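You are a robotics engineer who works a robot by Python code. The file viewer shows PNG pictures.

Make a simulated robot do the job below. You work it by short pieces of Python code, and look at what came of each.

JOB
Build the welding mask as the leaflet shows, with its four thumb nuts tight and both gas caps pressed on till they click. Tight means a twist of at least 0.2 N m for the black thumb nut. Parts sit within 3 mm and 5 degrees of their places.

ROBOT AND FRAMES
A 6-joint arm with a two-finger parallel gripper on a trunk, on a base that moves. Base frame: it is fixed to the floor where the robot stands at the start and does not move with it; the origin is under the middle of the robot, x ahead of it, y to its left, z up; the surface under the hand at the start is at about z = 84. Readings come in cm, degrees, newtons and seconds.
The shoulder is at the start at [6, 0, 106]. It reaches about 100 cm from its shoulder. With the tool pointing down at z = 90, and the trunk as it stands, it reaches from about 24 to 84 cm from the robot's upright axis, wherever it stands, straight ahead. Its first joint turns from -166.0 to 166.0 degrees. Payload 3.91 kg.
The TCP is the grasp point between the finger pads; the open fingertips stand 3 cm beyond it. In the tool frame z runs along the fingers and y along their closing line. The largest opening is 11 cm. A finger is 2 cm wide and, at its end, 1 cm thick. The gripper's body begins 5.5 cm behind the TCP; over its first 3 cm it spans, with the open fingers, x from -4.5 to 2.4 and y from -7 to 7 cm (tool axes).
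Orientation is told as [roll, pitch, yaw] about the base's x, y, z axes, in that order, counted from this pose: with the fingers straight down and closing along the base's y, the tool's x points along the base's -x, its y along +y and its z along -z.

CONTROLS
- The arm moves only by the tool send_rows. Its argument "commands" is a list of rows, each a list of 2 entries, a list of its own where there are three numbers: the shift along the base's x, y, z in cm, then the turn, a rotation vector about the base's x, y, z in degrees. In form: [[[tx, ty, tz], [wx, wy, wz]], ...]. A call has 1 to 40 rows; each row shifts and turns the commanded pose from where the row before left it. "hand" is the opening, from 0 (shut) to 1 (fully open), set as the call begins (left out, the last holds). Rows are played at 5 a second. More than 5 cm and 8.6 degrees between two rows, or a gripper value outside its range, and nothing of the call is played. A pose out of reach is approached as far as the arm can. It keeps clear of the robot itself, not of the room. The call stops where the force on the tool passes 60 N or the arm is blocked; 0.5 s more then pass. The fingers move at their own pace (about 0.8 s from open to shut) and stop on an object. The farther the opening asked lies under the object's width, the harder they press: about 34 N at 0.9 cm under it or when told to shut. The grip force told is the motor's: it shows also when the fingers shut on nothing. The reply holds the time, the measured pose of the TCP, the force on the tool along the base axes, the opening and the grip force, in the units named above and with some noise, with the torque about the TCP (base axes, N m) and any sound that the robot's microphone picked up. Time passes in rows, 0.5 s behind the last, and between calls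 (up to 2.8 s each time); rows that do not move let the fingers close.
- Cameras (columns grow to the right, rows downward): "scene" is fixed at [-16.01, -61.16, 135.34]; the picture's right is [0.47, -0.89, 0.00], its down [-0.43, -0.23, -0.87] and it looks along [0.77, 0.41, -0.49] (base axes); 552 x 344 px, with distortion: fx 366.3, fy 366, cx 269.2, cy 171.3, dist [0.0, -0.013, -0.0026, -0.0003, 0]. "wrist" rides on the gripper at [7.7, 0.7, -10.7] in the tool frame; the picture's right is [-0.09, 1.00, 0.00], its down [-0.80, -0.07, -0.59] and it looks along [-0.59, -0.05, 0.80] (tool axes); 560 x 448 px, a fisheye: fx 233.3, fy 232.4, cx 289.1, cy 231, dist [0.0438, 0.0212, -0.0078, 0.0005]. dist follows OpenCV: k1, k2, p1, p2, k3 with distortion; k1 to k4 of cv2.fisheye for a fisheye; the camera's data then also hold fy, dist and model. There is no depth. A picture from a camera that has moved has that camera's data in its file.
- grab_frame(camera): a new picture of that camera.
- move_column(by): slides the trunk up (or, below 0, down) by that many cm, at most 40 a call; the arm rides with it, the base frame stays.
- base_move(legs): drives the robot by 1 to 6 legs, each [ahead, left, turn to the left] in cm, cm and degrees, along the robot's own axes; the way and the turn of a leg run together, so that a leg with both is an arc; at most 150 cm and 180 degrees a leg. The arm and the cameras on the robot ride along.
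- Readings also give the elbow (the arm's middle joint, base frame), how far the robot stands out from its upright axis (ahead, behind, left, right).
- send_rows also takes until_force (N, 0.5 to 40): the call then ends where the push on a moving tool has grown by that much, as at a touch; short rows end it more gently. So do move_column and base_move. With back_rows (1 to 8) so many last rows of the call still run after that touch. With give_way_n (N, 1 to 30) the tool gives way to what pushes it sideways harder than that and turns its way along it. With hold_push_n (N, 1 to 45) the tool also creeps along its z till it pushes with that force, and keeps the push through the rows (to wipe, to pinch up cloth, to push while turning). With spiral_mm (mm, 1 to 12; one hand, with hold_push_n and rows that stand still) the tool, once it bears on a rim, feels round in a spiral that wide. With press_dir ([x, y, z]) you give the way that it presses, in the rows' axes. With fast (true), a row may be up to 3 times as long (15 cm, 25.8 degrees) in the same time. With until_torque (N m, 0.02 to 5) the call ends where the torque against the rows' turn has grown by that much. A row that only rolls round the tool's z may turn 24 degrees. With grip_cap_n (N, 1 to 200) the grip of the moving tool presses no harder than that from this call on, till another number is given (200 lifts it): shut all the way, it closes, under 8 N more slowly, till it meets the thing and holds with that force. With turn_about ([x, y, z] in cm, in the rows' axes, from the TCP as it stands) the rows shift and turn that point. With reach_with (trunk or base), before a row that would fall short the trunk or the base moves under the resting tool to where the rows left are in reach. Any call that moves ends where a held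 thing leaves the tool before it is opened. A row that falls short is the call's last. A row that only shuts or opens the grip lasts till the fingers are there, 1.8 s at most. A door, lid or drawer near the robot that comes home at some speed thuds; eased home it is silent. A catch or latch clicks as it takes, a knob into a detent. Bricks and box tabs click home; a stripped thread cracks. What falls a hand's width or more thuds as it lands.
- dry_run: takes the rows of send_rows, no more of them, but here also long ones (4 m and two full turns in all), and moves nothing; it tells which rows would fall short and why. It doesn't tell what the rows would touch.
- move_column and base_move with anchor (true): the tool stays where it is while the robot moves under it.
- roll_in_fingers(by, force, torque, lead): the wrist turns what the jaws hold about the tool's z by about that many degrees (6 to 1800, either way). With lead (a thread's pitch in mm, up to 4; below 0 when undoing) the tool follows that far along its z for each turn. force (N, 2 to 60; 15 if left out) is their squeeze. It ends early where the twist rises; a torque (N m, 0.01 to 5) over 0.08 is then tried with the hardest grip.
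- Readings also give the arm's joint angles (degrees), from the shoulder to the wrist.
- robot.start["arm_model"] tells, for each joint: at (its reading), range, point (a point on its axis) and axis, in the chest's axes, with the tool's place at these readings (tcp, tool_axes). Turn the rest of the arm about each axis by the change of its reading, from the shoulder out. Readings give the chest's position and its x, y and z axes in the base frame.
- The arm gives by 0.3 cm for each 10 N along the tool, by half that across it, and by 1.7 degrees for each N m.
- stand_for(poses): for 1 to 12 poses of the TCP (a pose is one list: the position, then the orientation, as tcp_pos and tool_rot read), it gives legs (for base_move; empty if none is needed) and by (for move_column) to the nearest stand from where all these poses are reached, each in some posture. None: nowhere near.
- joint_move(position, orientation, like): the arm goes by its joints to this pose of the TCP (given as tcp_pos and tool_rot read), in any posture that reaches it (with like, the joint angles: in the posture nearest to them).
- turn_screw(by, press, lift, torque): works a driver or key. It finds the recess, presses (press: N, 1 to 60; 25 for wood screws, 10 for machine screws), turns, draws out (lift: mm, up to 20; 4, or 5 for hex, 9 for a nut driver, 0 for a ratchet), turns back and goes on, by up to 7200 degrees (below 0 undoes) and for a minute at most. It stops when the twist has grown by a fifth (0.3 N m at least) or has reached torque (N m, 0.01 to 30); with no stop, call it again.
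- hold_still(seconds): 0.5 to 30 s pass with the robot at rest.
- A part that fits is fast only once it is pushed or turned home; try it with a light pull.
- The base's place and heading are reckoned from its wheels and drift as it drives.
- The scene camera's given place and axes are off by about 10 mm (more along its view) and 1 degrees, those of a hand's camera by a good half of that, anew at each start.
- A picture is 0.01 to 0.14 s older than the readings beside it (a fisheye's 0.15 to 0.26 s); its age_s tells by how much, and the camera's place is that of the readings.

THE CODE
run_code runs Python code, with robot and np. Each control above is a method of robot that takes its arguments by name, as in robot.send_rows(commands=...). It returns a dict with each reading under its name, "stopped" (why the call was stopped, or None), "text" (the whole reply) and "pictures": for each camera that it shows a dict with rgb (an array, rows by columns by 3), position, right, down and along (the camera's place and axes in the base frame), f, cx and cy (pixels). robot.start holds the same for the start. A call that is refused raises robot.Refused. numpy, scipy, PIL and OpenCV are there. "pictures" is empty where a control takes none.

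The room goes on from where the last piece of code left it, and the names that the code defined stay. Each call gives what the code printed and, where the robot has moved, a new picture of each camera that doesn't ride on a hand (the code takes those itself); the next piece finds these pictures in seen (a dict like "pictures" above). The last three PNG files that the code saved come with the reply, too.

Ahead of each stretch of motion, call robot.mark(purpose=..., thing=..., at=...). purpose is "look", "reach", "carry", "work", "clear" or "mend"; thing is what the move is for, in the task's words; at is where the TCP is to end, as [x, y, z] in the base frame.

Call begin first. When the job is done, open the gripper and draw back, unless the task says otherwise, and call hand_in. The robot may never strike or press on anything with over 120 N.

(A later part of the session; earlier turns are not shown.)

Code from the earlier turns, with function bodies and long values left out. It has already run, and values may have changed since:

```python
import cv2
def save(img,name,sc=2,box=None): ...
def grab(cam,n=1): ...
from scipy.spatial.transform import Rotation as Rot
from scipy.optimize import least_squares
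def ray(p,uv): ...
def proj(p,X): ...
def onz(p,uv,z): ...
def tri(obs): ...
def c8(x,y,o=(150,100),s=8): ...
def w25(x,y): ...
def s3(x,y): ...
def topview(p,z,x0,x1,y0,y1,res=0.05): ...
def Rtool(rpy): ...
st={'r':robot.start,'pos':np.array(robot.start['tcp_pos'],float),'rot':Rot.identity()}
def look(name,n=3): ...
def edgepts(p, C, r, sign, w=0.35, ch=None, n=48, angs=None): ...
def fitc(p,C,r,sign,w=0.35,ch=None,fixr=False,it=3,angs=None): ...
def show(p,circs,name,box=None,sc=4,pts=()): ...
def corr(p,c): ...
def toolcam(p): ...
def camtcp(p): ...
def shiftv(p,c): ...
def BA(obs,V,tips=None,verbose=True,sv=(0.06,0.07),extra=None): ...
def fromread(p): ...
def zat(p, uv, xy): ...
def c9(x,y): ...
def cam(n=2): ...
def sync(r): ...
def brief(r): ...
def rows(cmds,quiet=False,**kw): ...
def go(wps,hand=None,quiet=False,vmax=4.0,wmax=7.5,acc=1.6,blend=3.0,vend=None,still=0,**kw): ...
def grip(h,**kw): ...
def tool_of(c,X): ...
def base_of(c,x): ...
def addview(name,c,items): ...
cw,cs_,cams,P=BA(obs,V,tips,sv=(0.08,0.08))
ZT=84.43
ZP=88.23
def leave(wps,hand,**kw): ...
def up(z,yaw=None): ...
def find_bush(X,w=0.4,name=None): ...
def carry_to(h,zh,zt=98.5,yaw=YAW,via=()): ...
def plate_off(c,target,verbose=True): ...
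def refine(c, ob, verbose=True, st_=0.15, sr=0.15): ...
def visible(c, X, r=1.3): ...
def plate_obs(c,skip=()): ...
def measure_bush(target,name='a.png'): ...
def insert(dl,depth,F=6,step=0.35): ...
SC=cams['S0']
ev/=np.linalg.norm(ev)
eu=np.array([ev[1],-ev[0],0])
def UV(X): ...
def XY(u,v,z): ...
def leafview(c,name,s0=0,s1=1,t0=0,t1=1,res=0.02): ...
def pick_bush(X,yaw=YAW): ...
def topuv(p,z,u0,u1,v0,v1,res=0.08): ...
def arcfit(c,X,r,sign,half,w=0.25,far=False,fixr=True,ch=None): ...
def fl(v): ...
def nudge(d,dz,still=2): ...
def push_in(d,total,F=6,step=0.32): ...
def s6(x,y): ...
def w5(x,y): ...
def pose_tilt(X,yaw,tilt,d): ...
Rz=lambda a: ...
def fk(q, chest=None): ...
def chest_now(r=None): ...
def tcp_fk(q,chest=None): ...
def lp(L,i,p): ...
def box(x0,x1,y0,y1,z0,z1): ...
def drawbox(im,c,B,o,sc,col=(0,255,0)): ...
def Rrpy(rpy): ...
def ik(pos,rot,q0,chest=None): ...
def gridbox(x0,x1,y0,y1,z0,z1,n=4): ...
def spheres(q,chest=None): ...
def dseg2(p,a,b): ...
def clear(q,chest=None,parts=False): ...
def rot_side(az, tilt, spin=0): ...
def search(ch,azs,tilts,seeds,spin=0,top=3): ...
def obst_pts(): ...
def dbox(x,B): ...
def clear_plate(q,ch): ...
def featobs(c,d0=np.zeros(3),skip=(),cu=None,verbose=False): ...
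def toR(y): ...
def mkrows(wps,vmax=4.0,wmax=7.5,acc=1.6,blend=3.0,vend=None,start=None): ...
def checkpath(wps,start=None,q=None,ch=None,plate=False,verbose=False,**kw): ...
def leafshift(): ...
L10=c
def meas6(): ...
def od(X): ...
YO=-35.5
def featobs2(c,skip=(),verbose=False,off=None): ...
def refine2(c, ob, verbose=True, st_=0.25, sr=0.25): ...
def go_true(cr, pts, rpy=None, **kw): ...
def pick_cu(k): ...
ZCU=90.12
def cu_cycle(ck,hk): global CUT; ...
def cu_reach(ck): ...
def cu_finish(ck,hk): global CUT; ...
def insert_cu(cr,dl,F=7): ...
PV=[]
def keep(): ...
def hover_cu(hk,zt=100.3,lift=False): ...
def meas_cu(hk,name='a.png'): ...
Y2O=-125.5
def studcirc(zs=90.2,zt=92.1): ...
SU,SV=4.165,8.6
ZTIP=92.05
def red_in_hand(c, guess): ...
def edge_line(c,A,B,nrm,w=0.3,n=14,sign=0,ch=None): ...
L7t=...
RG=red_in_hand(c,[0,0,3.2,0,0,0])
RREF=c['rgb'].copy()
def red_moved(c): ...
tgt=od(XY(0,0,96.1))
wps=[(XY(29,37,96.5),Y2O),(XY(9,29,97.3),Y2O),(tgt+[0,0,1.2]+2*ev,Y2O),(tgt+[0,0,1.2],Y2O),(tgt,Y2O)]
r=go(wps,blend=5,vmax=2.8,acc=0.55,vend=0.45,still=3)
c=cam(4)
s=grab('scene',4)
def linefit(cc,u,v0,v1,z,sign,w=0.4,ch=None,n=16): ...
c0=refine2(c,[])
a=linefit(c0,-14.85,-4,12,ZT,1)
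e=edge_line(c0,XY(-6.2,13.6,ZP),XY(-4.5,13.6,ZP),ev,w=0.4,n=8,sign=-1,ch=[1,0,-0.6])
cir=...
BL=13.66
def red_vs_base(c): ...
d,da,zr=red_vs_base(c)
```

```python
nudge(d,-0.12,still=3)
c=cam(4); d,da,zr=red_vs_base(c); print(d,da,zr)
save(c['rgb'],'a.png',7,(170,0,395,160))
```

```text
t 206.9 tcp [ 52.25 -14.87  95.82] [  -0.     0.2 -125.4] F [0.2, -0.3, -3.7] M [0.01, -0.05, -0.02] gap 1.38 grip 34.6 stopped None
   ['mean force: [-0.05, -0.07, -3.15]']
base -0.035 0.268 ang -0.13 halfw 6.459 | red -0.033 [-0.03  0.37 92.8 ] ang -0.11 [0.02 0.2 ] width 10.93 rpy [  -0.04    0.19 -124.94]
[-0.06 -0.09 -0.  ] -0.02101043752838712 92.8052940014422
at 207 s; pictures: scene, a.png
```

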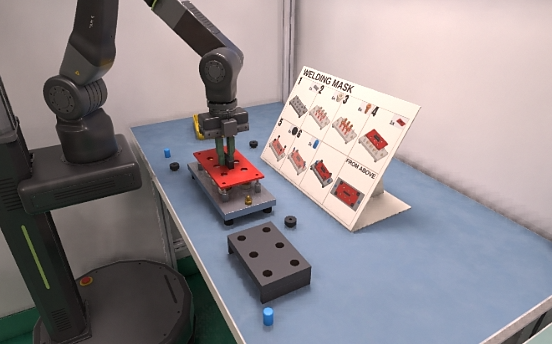

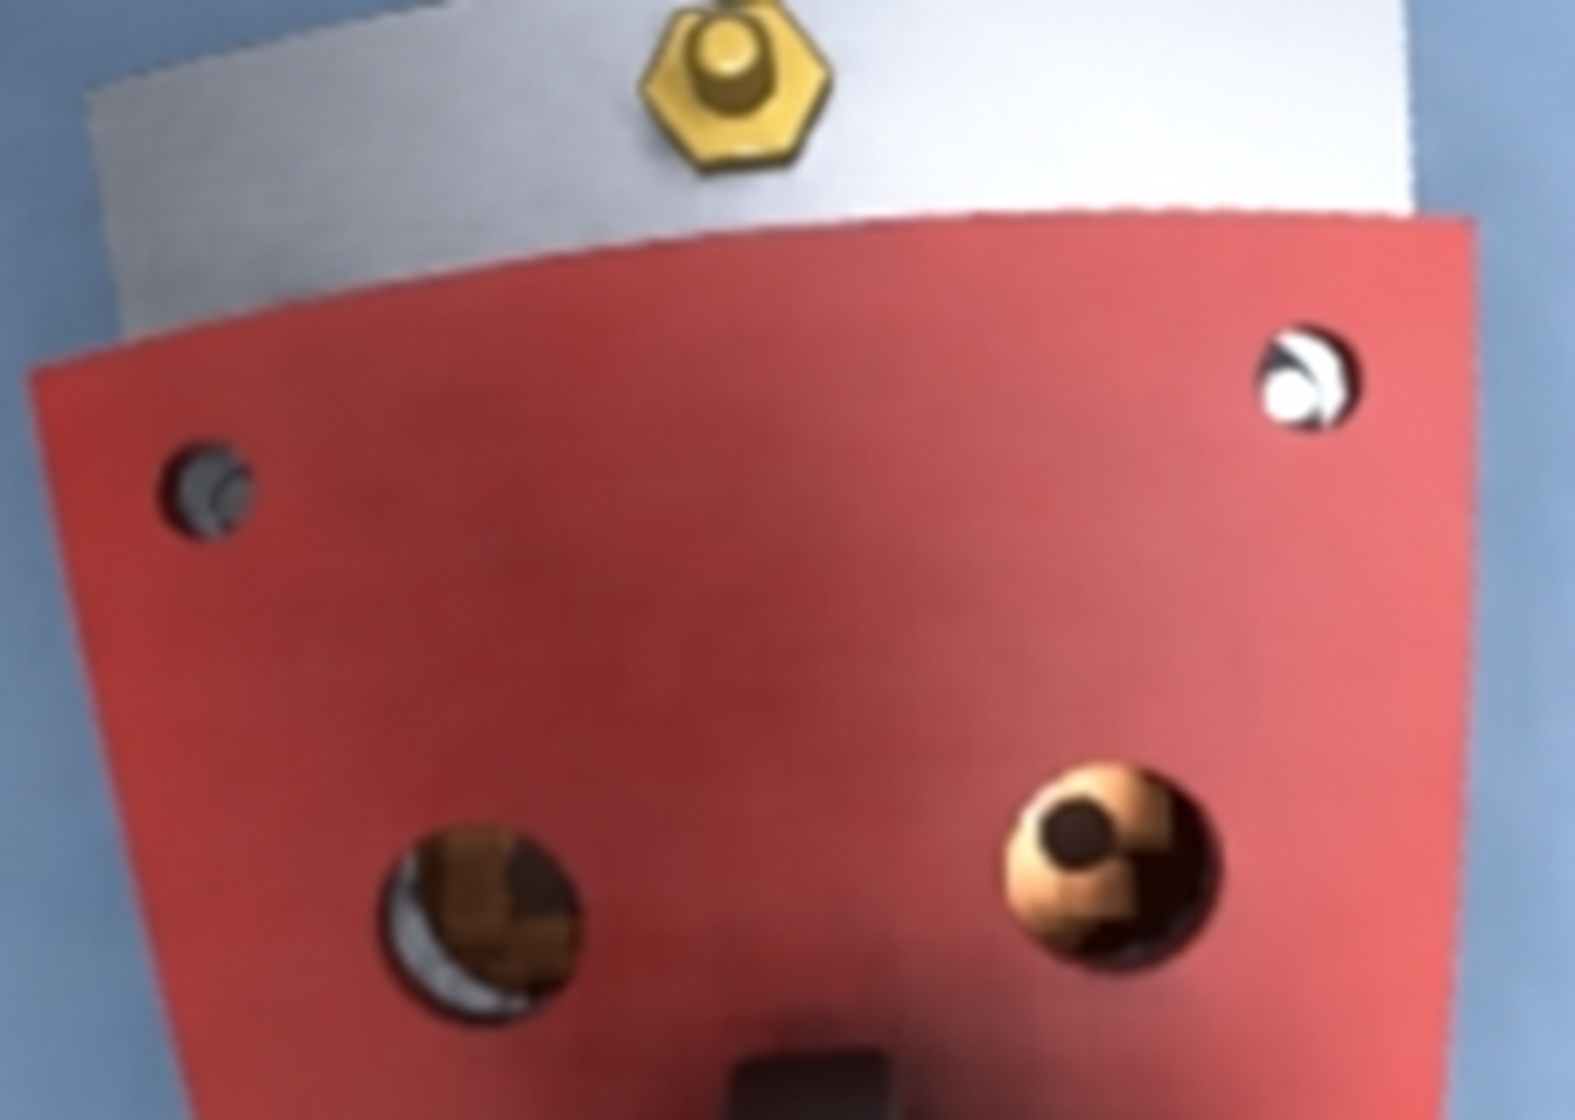

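```python
c0=refine2(c,[]); tipX=onz(c0,(170+1288/7-0.5,398/7-0.5),ZTIP); holeX=base_of(c0,RG[:3]+Rot.from_euler('z',RG[3],degrees=True).apply([SV,SU,0]))
print(UV(tipX)-UV(holeX))
dd=(d+(tipX-holeX)*[1,1,0])/2; print(dd)
if np.linalg.norm(dd)<0.2:
    r=rows([[fl([dd[0],dd[1],-0.05]),[0,0,0]],[[0,0,-0.12],[0,0,0]]]+[[[0,0,-0.2],[0,0,0]]]*3+[[[0,0,-0.3],[0,0,0]]]*6,until_force=7)
c=cam(3); save(c['rgb'],'a.png',6,(160,0,405,170)); print(red_moved(c))
s=grab('scene',4); save(s['rgb'],'b.png',9,(170,120,300,230))
```

```text
[ 0.05 -0.1  -0.77]
[-0.04 -0.1  -0.  ]
t 209.7 tcp [ 52.2  -14.99  93.86] [  -0.1    0.  -125.5] F [-0.7, 0.0, -3.3] M [0.0, 0.01, 0.0] gap 1.38 grip 33.7 stopped stopped in row 11: the force on the tool changed by as much as was asked; the commanded pose now lies on the row's line, as far along as the tool got
   ["stopped in row 11: the force on the tool changed by as much as was asked; the commanded pose now lies on the row's line, as far along as the tool got"]
[[1.0069999694824219, 0.0020000000949949026, -1.1460000276565552], [0.0010000000474974513, 0.9819999933242798, 0.7559999823570251]]
at 210 s; pictures: scene, a.png, b.png
```

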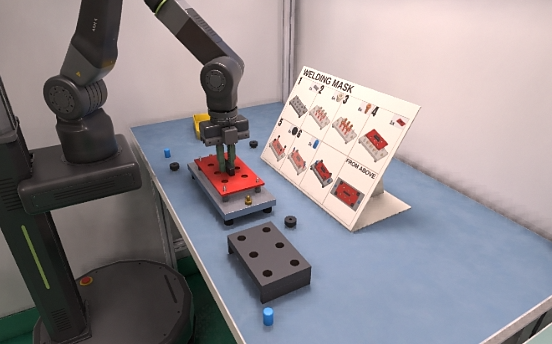

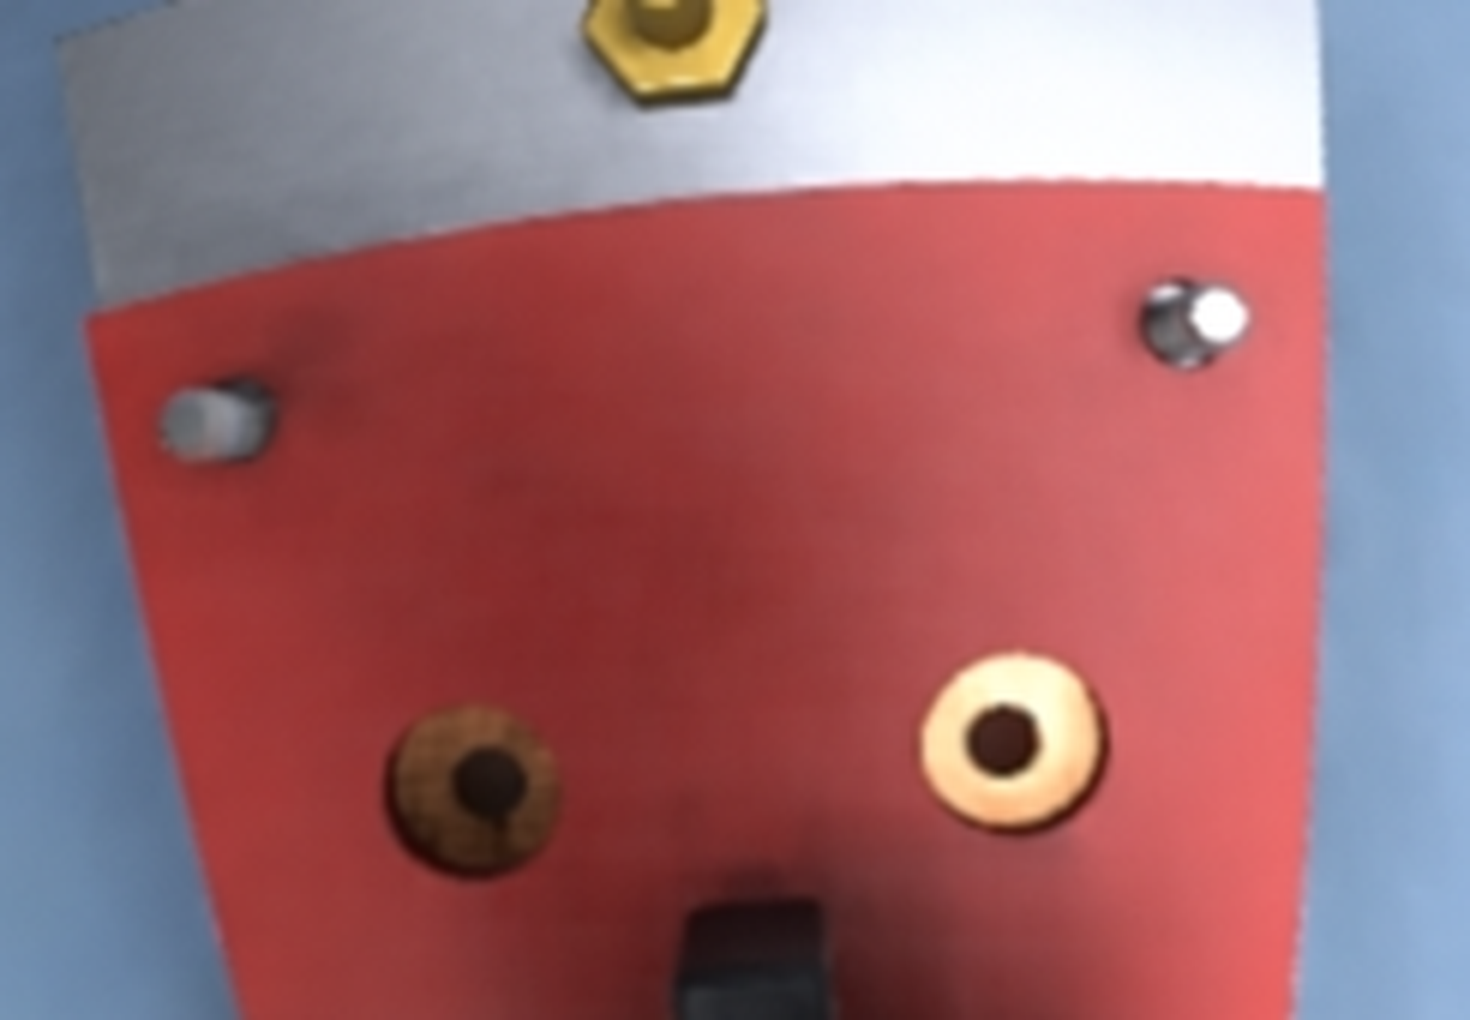

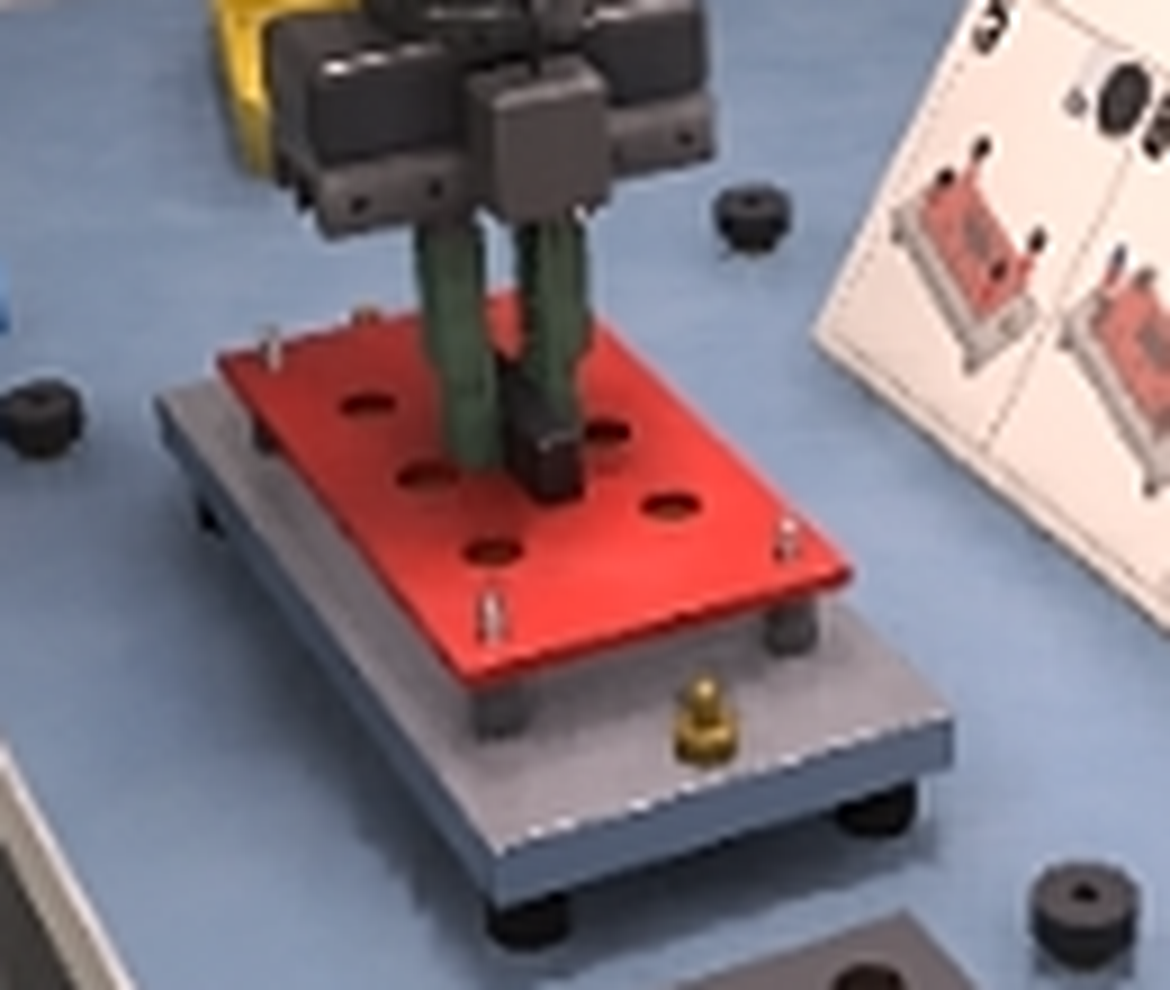

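```python
L10t=refine2(L10,[(P[k],proj(L10,fitc(L10,od(P[k]),0.36,1,0.3,[1,0,0])[0]),0.2) for k in ['c%d'%i for i in range(1,7)]]+[(P['h1'],proj(L10,P['h1']+[-0.61,-0.1,-0.1]),0.3)])
def nut_hole(c,X,w=0.3): return fitc(c,X,0.28,1,w)
N={}
o1=[(L10t,w25(478,377)),(PV[0],(90+103/4-0.5,60+707/4-0.5)),(cams['W2'],w25(1078,413)),(cams['W4'],w25(399,554)),(SC,c9(680,128))]
X,e=tri(o1); print('n1',UV(X),e); N['n1']=X
for cc,_ in o1[:4]:
    f=nut_hole(cc,X); print(UV(f[0]),np.round(f[1:3],3))
o2=[(L7t,w25(1026,104)),(PV[1],(952/2-0.5,71/2-0.5)),(PV[7],(934/2-0.5,203/2-0.5)),(PV[5],(1021/2-0.5,213/2-0.5)),(SC,c8(196,517))]
X2,e=tri(o2); print('n2',UV(X2),e); N['n2']=X2
def nutc(X): return [(X,1.3),(X,0.28),(X-[0,0,1.2],1.3),(np.r_[X[:2],ZT],0.8)]
show(L10t,nutc(X),'a.png',box=(170,130,220,180),sc=16)
show(PV[7],nutc(X2),'b.png',box=(435,70,495,130),sc=14)
show(SC,nutc(X),'c.png',box=(278,208,304,234),sc=30)
```

```text
pose fix [ 0.01 -0.11 -0.04  0.1   0.09 -0.26] res px [[0.1, -0.1], [-0.0, -0.0], [0.1, -0.1], [-0.1, 0.0], [-0.0, 0.1], [0.0, 0.1], [-0.1, -0.0]]
n1 [  6.89 -19.65  86.  ] [array([0.8, 0.3]), array([-0.8, -0. ]), array([0.7, 0.4]), array([0.4, 0.5]), array([0.3, 0.2])]
[  6.92 -19.73  86.  ] [0.25 0.01]
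[  6.93 -19.53  86.  ] [0.26 0.01]
[  6.87 -19.57  86.  ] [0.27 0.  ]
[  6.88 -19.68  86.  ] [0.26 0.01]
n2 [-8.95 18.97 86.05] [array([-1.1,  0.6]), array([1.6, 0.4]), array([-1.4,  0.8]), array([ 1. , -0.8]), array([-0.3,  0.1])]
at 210 s; pictures: a.png, b.png, c.png
```

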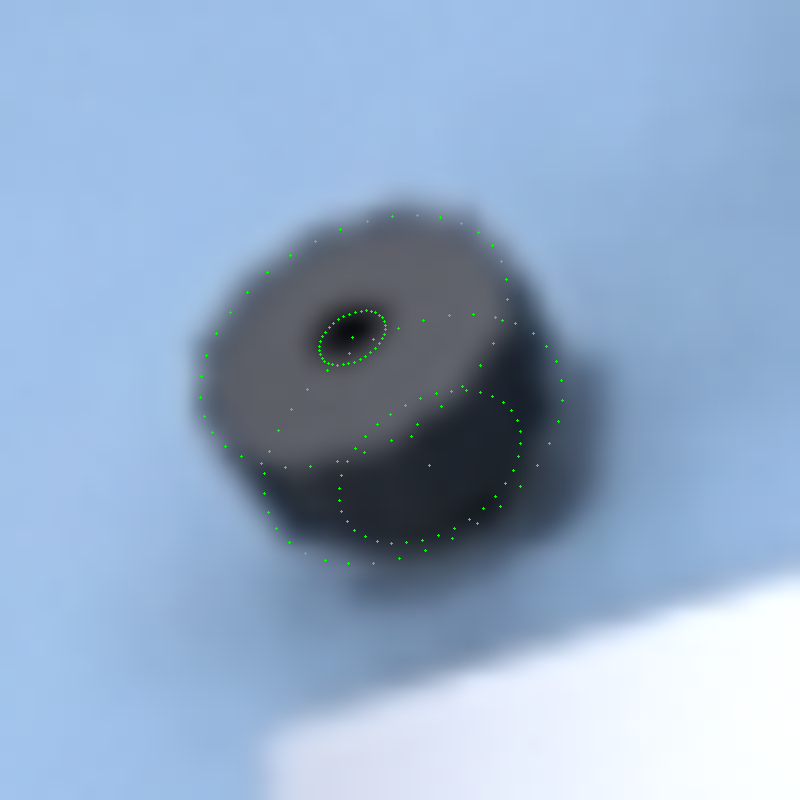

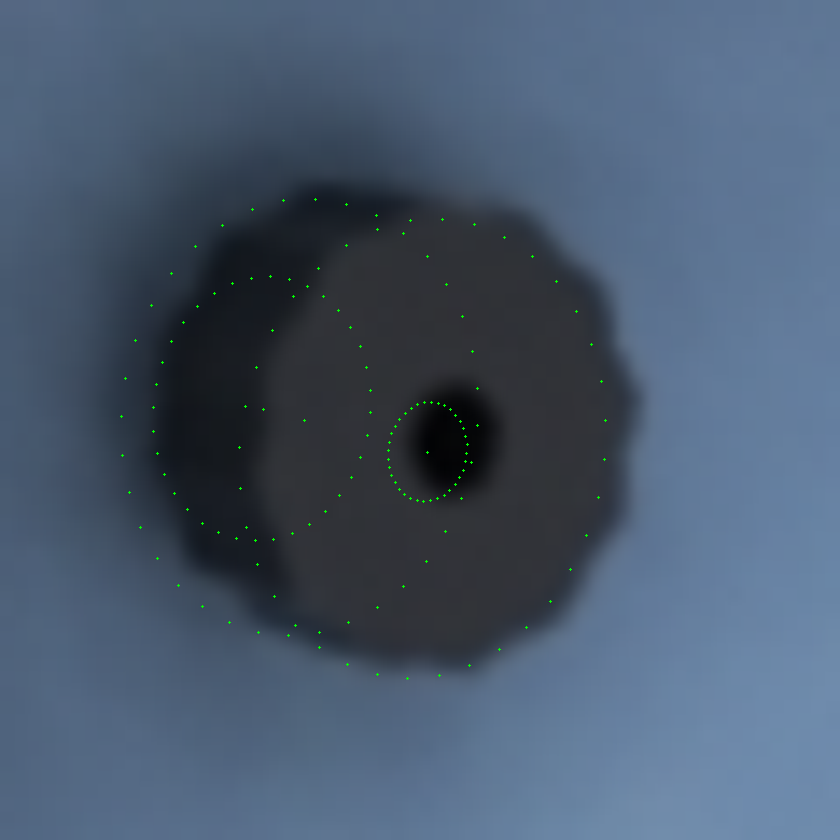

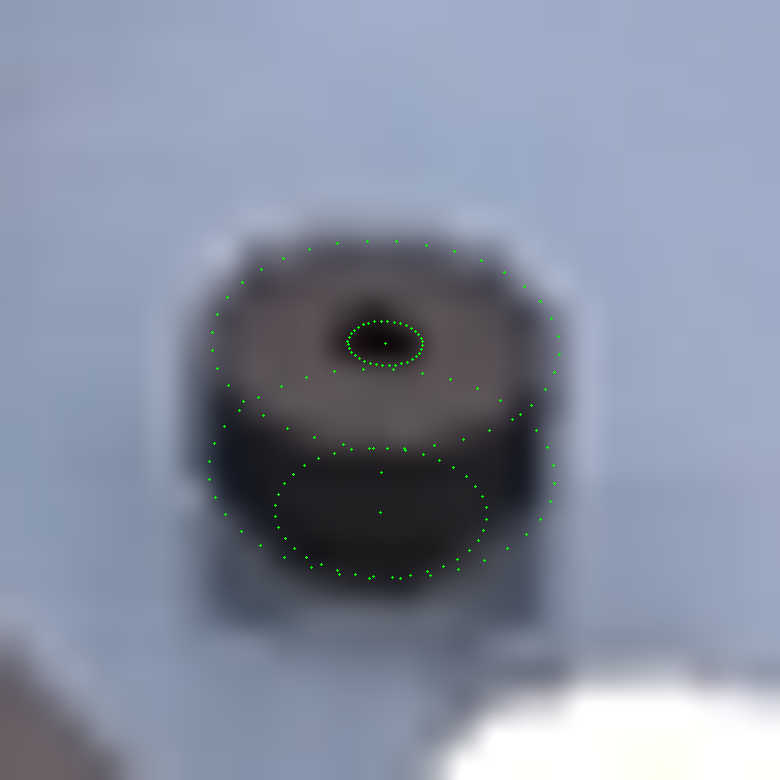

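```python
ZN=86.05
b=od(XY(-8.95,19.15,0))
wps=[up(98,None),([b[0],b[1],97],-50.0),([b[0],b[1],92],YO)]
checkpath(wps,blend=3)
robot.mark(purpose='reach',thing='black thumb nut',at=[b[0],b[1],87.8])
leave(wps,0.36,vend=0.8,blend=3)
c=cam(4); save(c['rgb'],'a.png',2.5)
f=nut_hole(c,[b[0],b[1],ZN-0.1],0.4); f=nut_hole(c,f[0],0.2); g=fitc(c,f[0],1.32,0,0.2,angs=np.arange(-35-70,-35+71,3)); print(f[:3],g[:3],tool_of(c,f[0]))
show(c,[f[:2],g[:2]],'b.png',sc=9)
s=grab('scene',6); save(s['rgb'],'c.png',9,(170,120,300,230))
```

```text
15 rows; end q [ 21.  24.   0. 130.  -0.  25. -21.] max dq 6.9 clearances: {}
every row is in reach
t 214.4 tcp [55.84  5.47 92.05] [  0.4   0.  -35.5] F [0.4, -0.9, 0.1] M [-0.03, 0.02, 0.01] gap 3.97 grip 0.0 stopped None
   ['mean force: [0.28, 0.34, -0.39]']
(array([55.8 ,  5.72, 85.95]), np.float64(0.2948011042977785), np.float64(0.0050486605668922935)) (array([55.82,  5.71, 85.95]), np.float64(1.3059154561572184), np.float64(0.019607988227099193)) [0.17 0.14 6.1 ]
at 214 s; pictures: scene, a.png, b.png, c.png
```

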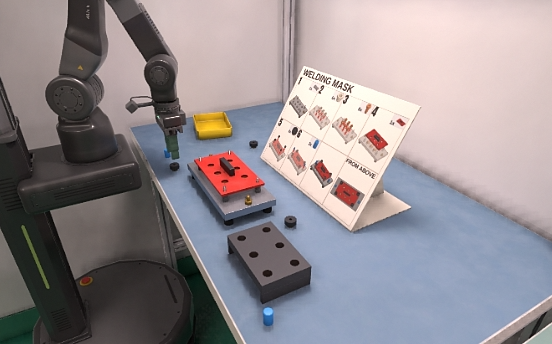

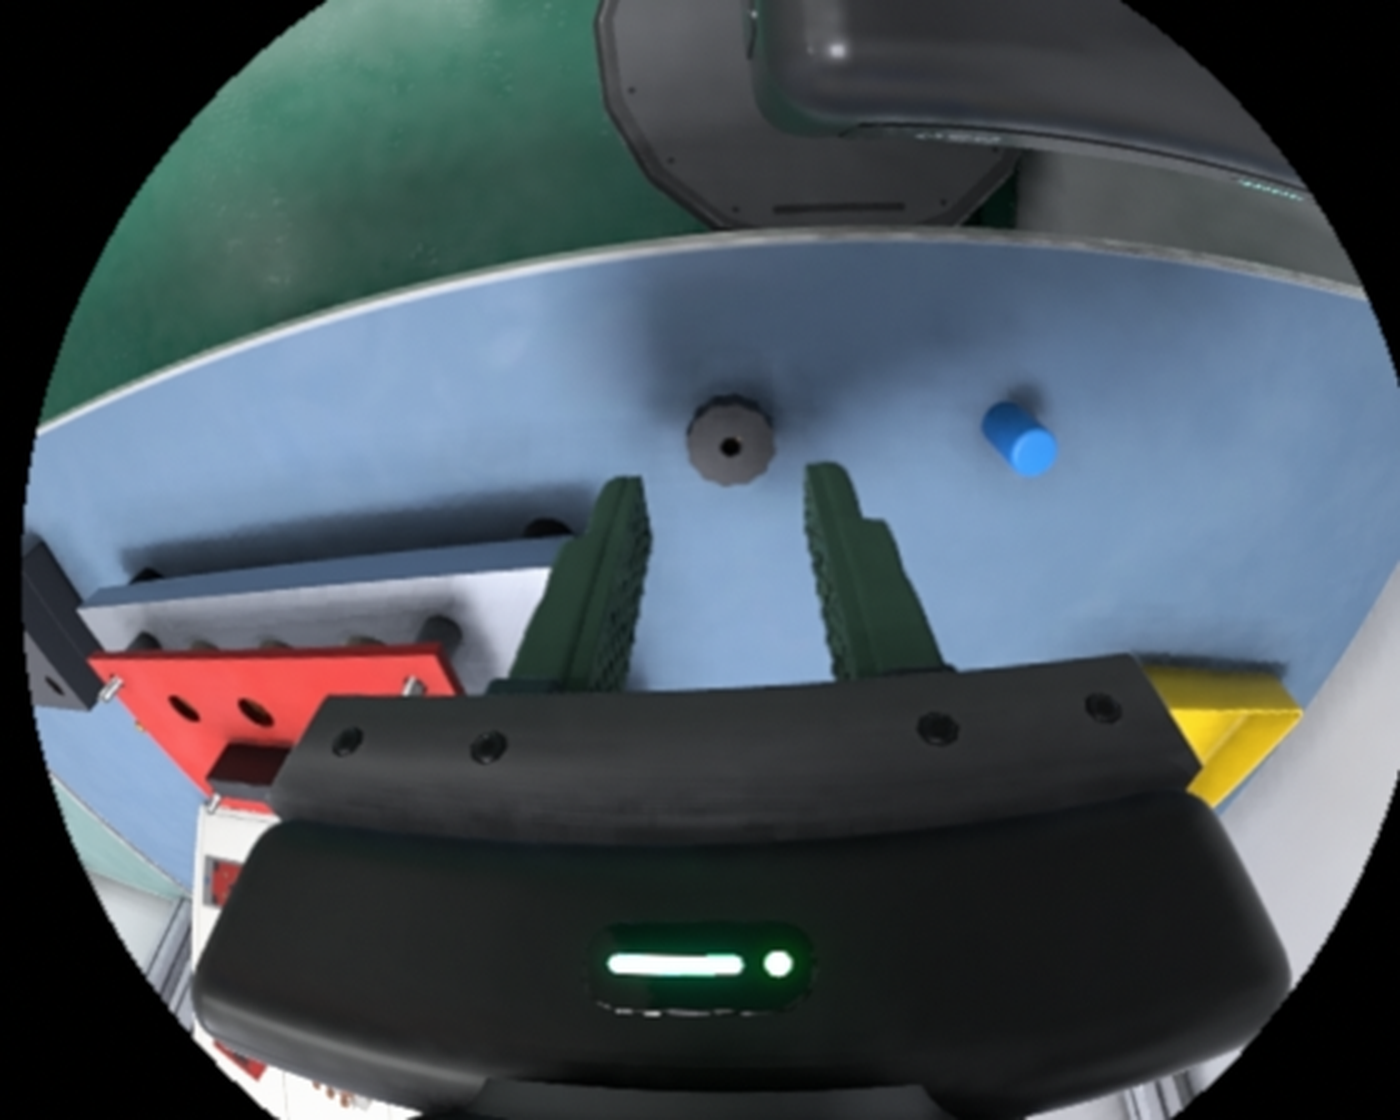

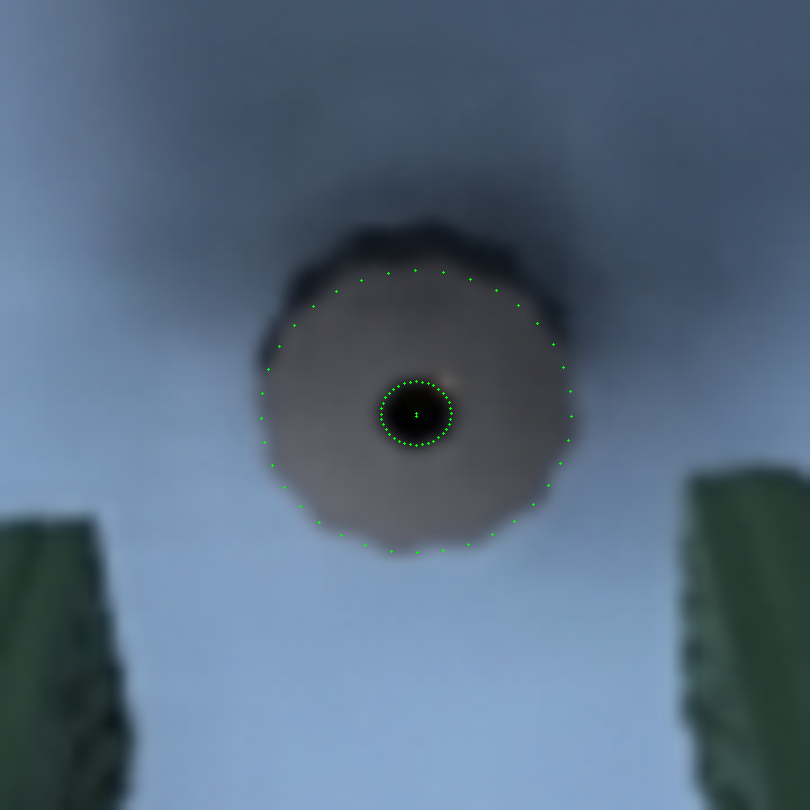

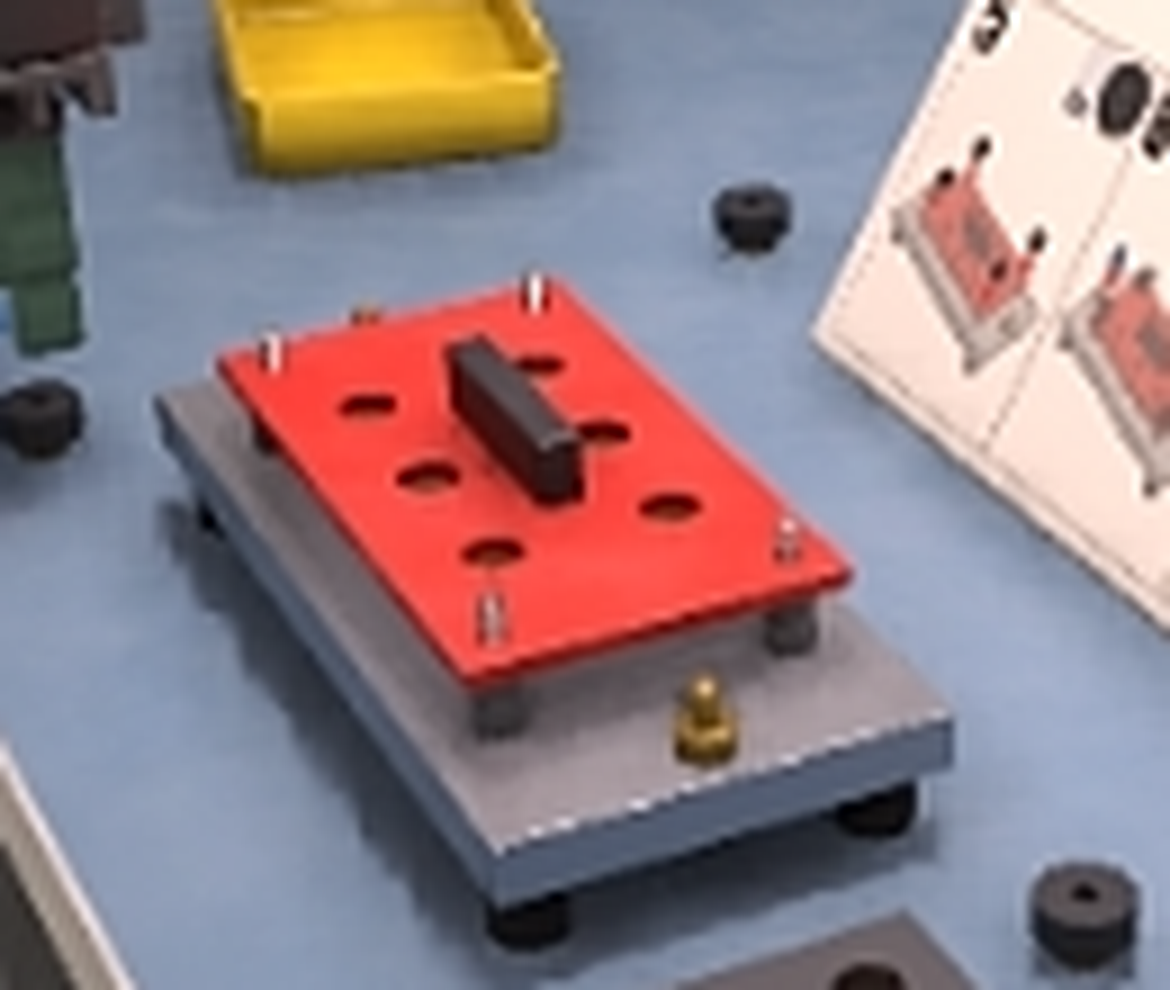

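```python
def pick_nut(X,yaw=YO,zg=87.75,tol=0.12):
    global NUT
    go([([X[0],X[1],zg+1.8],yaw),([X[0],X[1],zg],yaw)],vmax=1.5,vend=0.6,still=2,quiet=True)
    c=cam(2); f=nut_hole(c,[X[0],X[1],ZN-0.1],0.25); t=tool_of(c,f[0]); print('  nut in tool',t,f[1:3])
    if abs(t[0])>tol or abs(t[1])>0.25:
        d=(f[0]-c['tcp'])*[1,1,0]; rows([[fl(d),[0,0,0]]],quiet=True)
    r=grip(0.15); assert 2.3<r['finger_gap']<2.8
    c=cam(3); f=nut_hole(c,f[0],0.25); g=arcfit(c,f[0],1.31,0,60,0.15,far=True,fixr=False); NUT=tool_of(c,f[0]); print('  held',NUT,f[1:3],g[1:3],c['rpy'])
    return c
c=pick_nut(f[0]); show(c,[(base_of(c,NUT),0.3),(base_of(c,NUT),1.31)],'b.png',sc=9)
STUD={'nl':XY(-SU,SV,ZTIP),'fl':XY(SU,SV,ZTIP),'nr':XY(-SU,-SV,ZTIP),'fr':XY(SU,-SV,ZTIP)}
h=od(STUD['nl'])
robot.mark(purpose='carry',thing='black thumb nut',at=[h[0],h[1],95.2])
go([up(98.7,None),([h[0],h[1],98.7],YO)],blend=5,acc=1.2,vend=0.8,still=2)
c=cam(4); save(c['rgb'],'a.png',2.5); NV1=c
```

```text
nut in tool [-0.04 -0.    1.88] (np.float64(0.309181342839029), np.float64(0.005042375227468365))
t 217.1 tcp [55.94  5.49 87.74] [ -0.1  -0.1 -35.5] F [0.3, -0.3, 0.0] M [-0.01, -0.02, 0.03] gap 2.62 grip 31.3 stopped None
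   ['mean force: [0.18, 0.06, 0.5]']
  held [0.02 0.01 1.79] (np.float64(0.31114568521950375), np.float64(0.003298294133049523)) (np.float64(1.324241285841943), np.float64(0.019431650653495725)) [ -0.14  -0.11 -35.52]
t 219.6 tcp [53.61 -5.45 98.72] [ -0.2  -0.1 -35.6] F [0.4, 0.2, -0.3] M [0.0, 0.02, 0.02] gap 2.61 grip 31.7 stopped None
   ['mean force: [-0.08, -0.2, -0.23]']
at 220 s; pictures: scene, b.png, a.png
```

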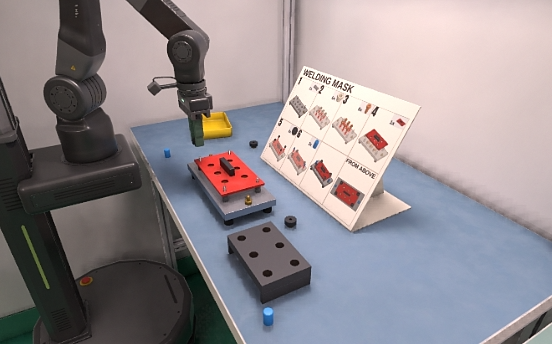

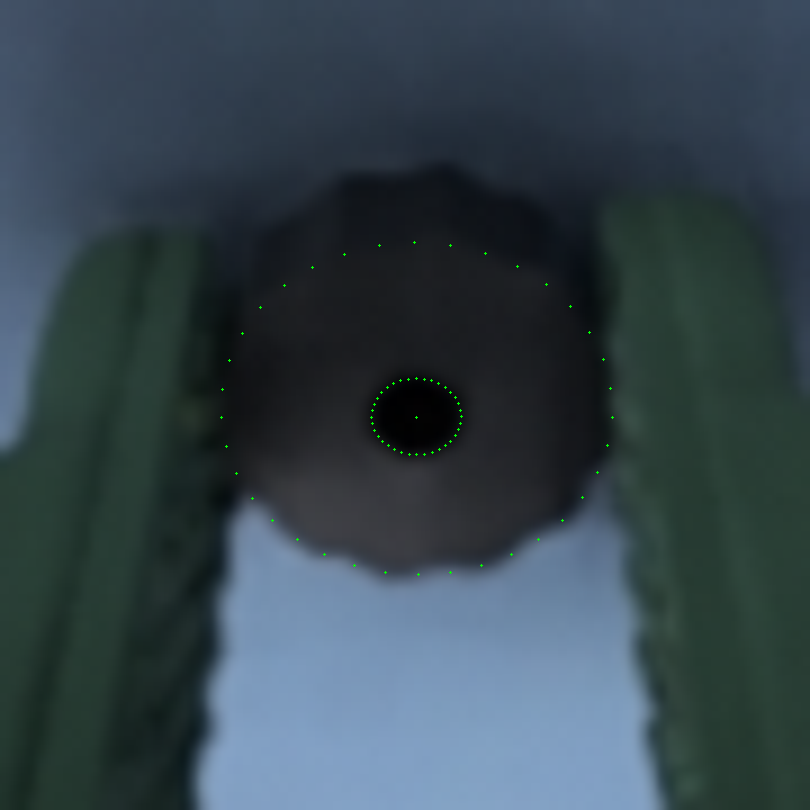

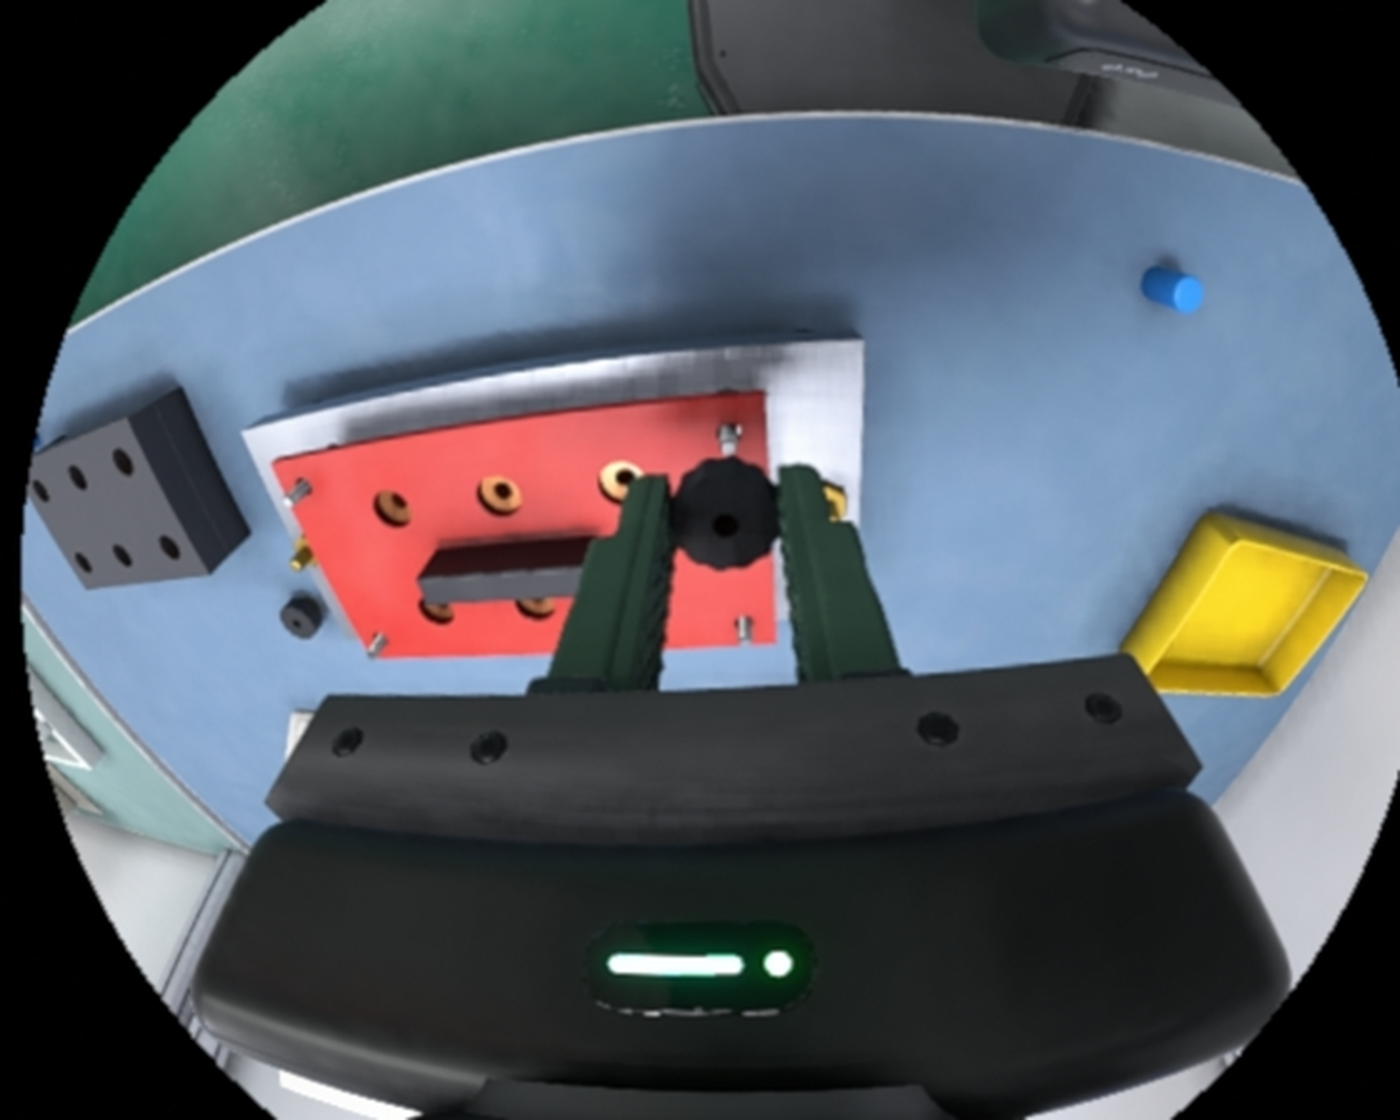

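```python
ZRT=90.68; RU,RV=5.465,9.9; ROFF=np.zeros(2)
def free_px(uv,g):
    x,y=uv
    if np.hypot(x-289,y-231)>272 or y<3: return False
    if y>256 and 100<x<488: return False
    if y>176 and abs(x-291)<(g/2+1.15)*17+7+max(0,y-185)*0.5: return False
    return True
def edge_obs(c,w=0.35):
    g=st['r']['finger_gap']; O=[]
    def add(kind,A,B,nr,sign,ch,n):
        for s,o,uv in edge_line(c,A,B,nr,w=w,n=n,sign=sign,ch=ch):
            X=A+(B-A)*s
            if not(free_px(uv,g) and free_px(proj(c,X+nr*w),g) and free_px(proj(c,X-nr*w),g)): continue
            if kind=='base':   # hidden by the red plate?
                Y=UV(onz(c,uv,ZRT)); Y2=UV(onz(c,uv,ZRT-0.4))
                if any(abs(y[0])<RU+0.4 and abs(y[1])<RV+0.4 for y in(Y,Y2)): continue
            O.append((kind,X,nr,uv))
    LB=[1,0,-0.6]; LR=[1,-1,0]
    for s in(-1,1):
        add('base',XY(s*6.45,-13,ZP),XY(s*6.45,13,ZP),s*eu,-1,LB,27); add('base',XY(-6,s*BL,ZP),XY(6,s*BL,ZP),s*ev,-1,LB,13)
        add('red',XY(s*RU+ROFF[0],-7.5,ZRT),XY(s*RU+ROFF[0],7.5,ZRT),s*eu,-1,LR,16); add('red',XY(-5,s*RV+ROFF[1],ZRT),XY(5,s*RV+ROFF[1],ZRT),s*ev,-1,LR,14)
    add('table',XY(-14.83,-20,ZT),XY(-14.83,20,ZT),eu,1,None,14)
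    return O
def edge_refine(c,it=2,verbose=True,kinds=('base','red','table'),start=None):
    q=start or refine2(c,[]); q0=q
    def mk(x):
        r=dict(q0); Rm=Rot.from_rotvec(np.radians(x[3:])).as_matrix()
        r['position']=q0['tcp']+x[:3]+Rm@(q0['position']-q0['tcp']); r['tcp']=q0['tcp']+x[:3]
        for k in('right','down','along'): r[k]=Rm@q0[k]
        r['rpy']=Rot.from_matrix(Rm@toR(q0['rpy']).as_matrix()).as_euler('xyz',degrees=True); return r
    x=np.zeros(6)
    for i in range(it):
        O=[o for o in edge_obs(q,0.5 if i==0 else 0.25) if o[0] in kinds]
        Xs=np.array([o[1] for o in O]); Ns=np.array([o[2] for o in O]); U=np.array([o[3] for o in O]); sg=np.array([{'base':0.05,'red':0.05,'table':0.15}[o[0]] for o in O])
        sg=sg*np.linalg.norm(Xs-q['position'],axis=1)/16
        def res(x):
            r=mk(x); d=np.atleast_2d(ray(r,U)); t=(Xs[:,2]-r['position'][2])/d[:,2]; Y=r['position']+d*t[:,None]
            return ((Y-Xs)*Ns).sum(1)
        so=least_squares(lambda x:np.r_[res(x)/sg,x[:3]/0.25,x[3:]/0.15],x,loss='soft_l1'); x=so.x; q=mk(x)
    if verbose:
        rr=res(x); d={}
        for o,e in zip(O,rr): d.setdefault((o[0],int(round(o[2]@eu)),int(round(o[2]@ev))),[]).append(e)
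        print('  fix',x,{k:(len(v),round(float(np.median(v)),2)) for k,v in d.items()})
    return q
cr=edge_refine(NV1); crb=edge_refine(NV1,kinds=('base','table'))
for q in(cr,crb): print(tool_of(q,STUD['nl']))
cir=[(X,0.28) for X in STUD.values()]+[(np.r_[X[:2],ZRT],0.35) for X in STUD.values()]+[(XY(-2.58,v,ZRT),0.82) for v in(-4.75,0,4.75)]
show(cr,cir,'a.png',box=(100,130,360,280),sc=6)
show(cr,cir,'b.png',box=(265,150,320,200),sc=18)
```

```text
fix [ 0.07 -0.25 -0.21 -0.03  0.24  0.08] {('base', -1, 0): (27, -0.01), ('base', 0, -1): (12, -0.06), ('red', -1, 0): (16, 0.01), ('red', 0, -1): (13, 0.07), ('base', 0, 1): (5, -0.01), ('red', 0, 1): (2, 0.03), ('table', 1, 0): (14, 0.04)}
  fix [-0.01 -0.25 -0.09 -0.02 -0.    0.08] {('base', -1, 0): (27, 0.0), ('base', 0, -1): (13, 0.01), ('base', 0, 1): (5, 0.0), ('table', 1, 0): (14, 0.01)}
[-0.05 -0.03  6.57]
[-0.1   0.    6.69]
at 220 s; pictures: a.png, b.png
```

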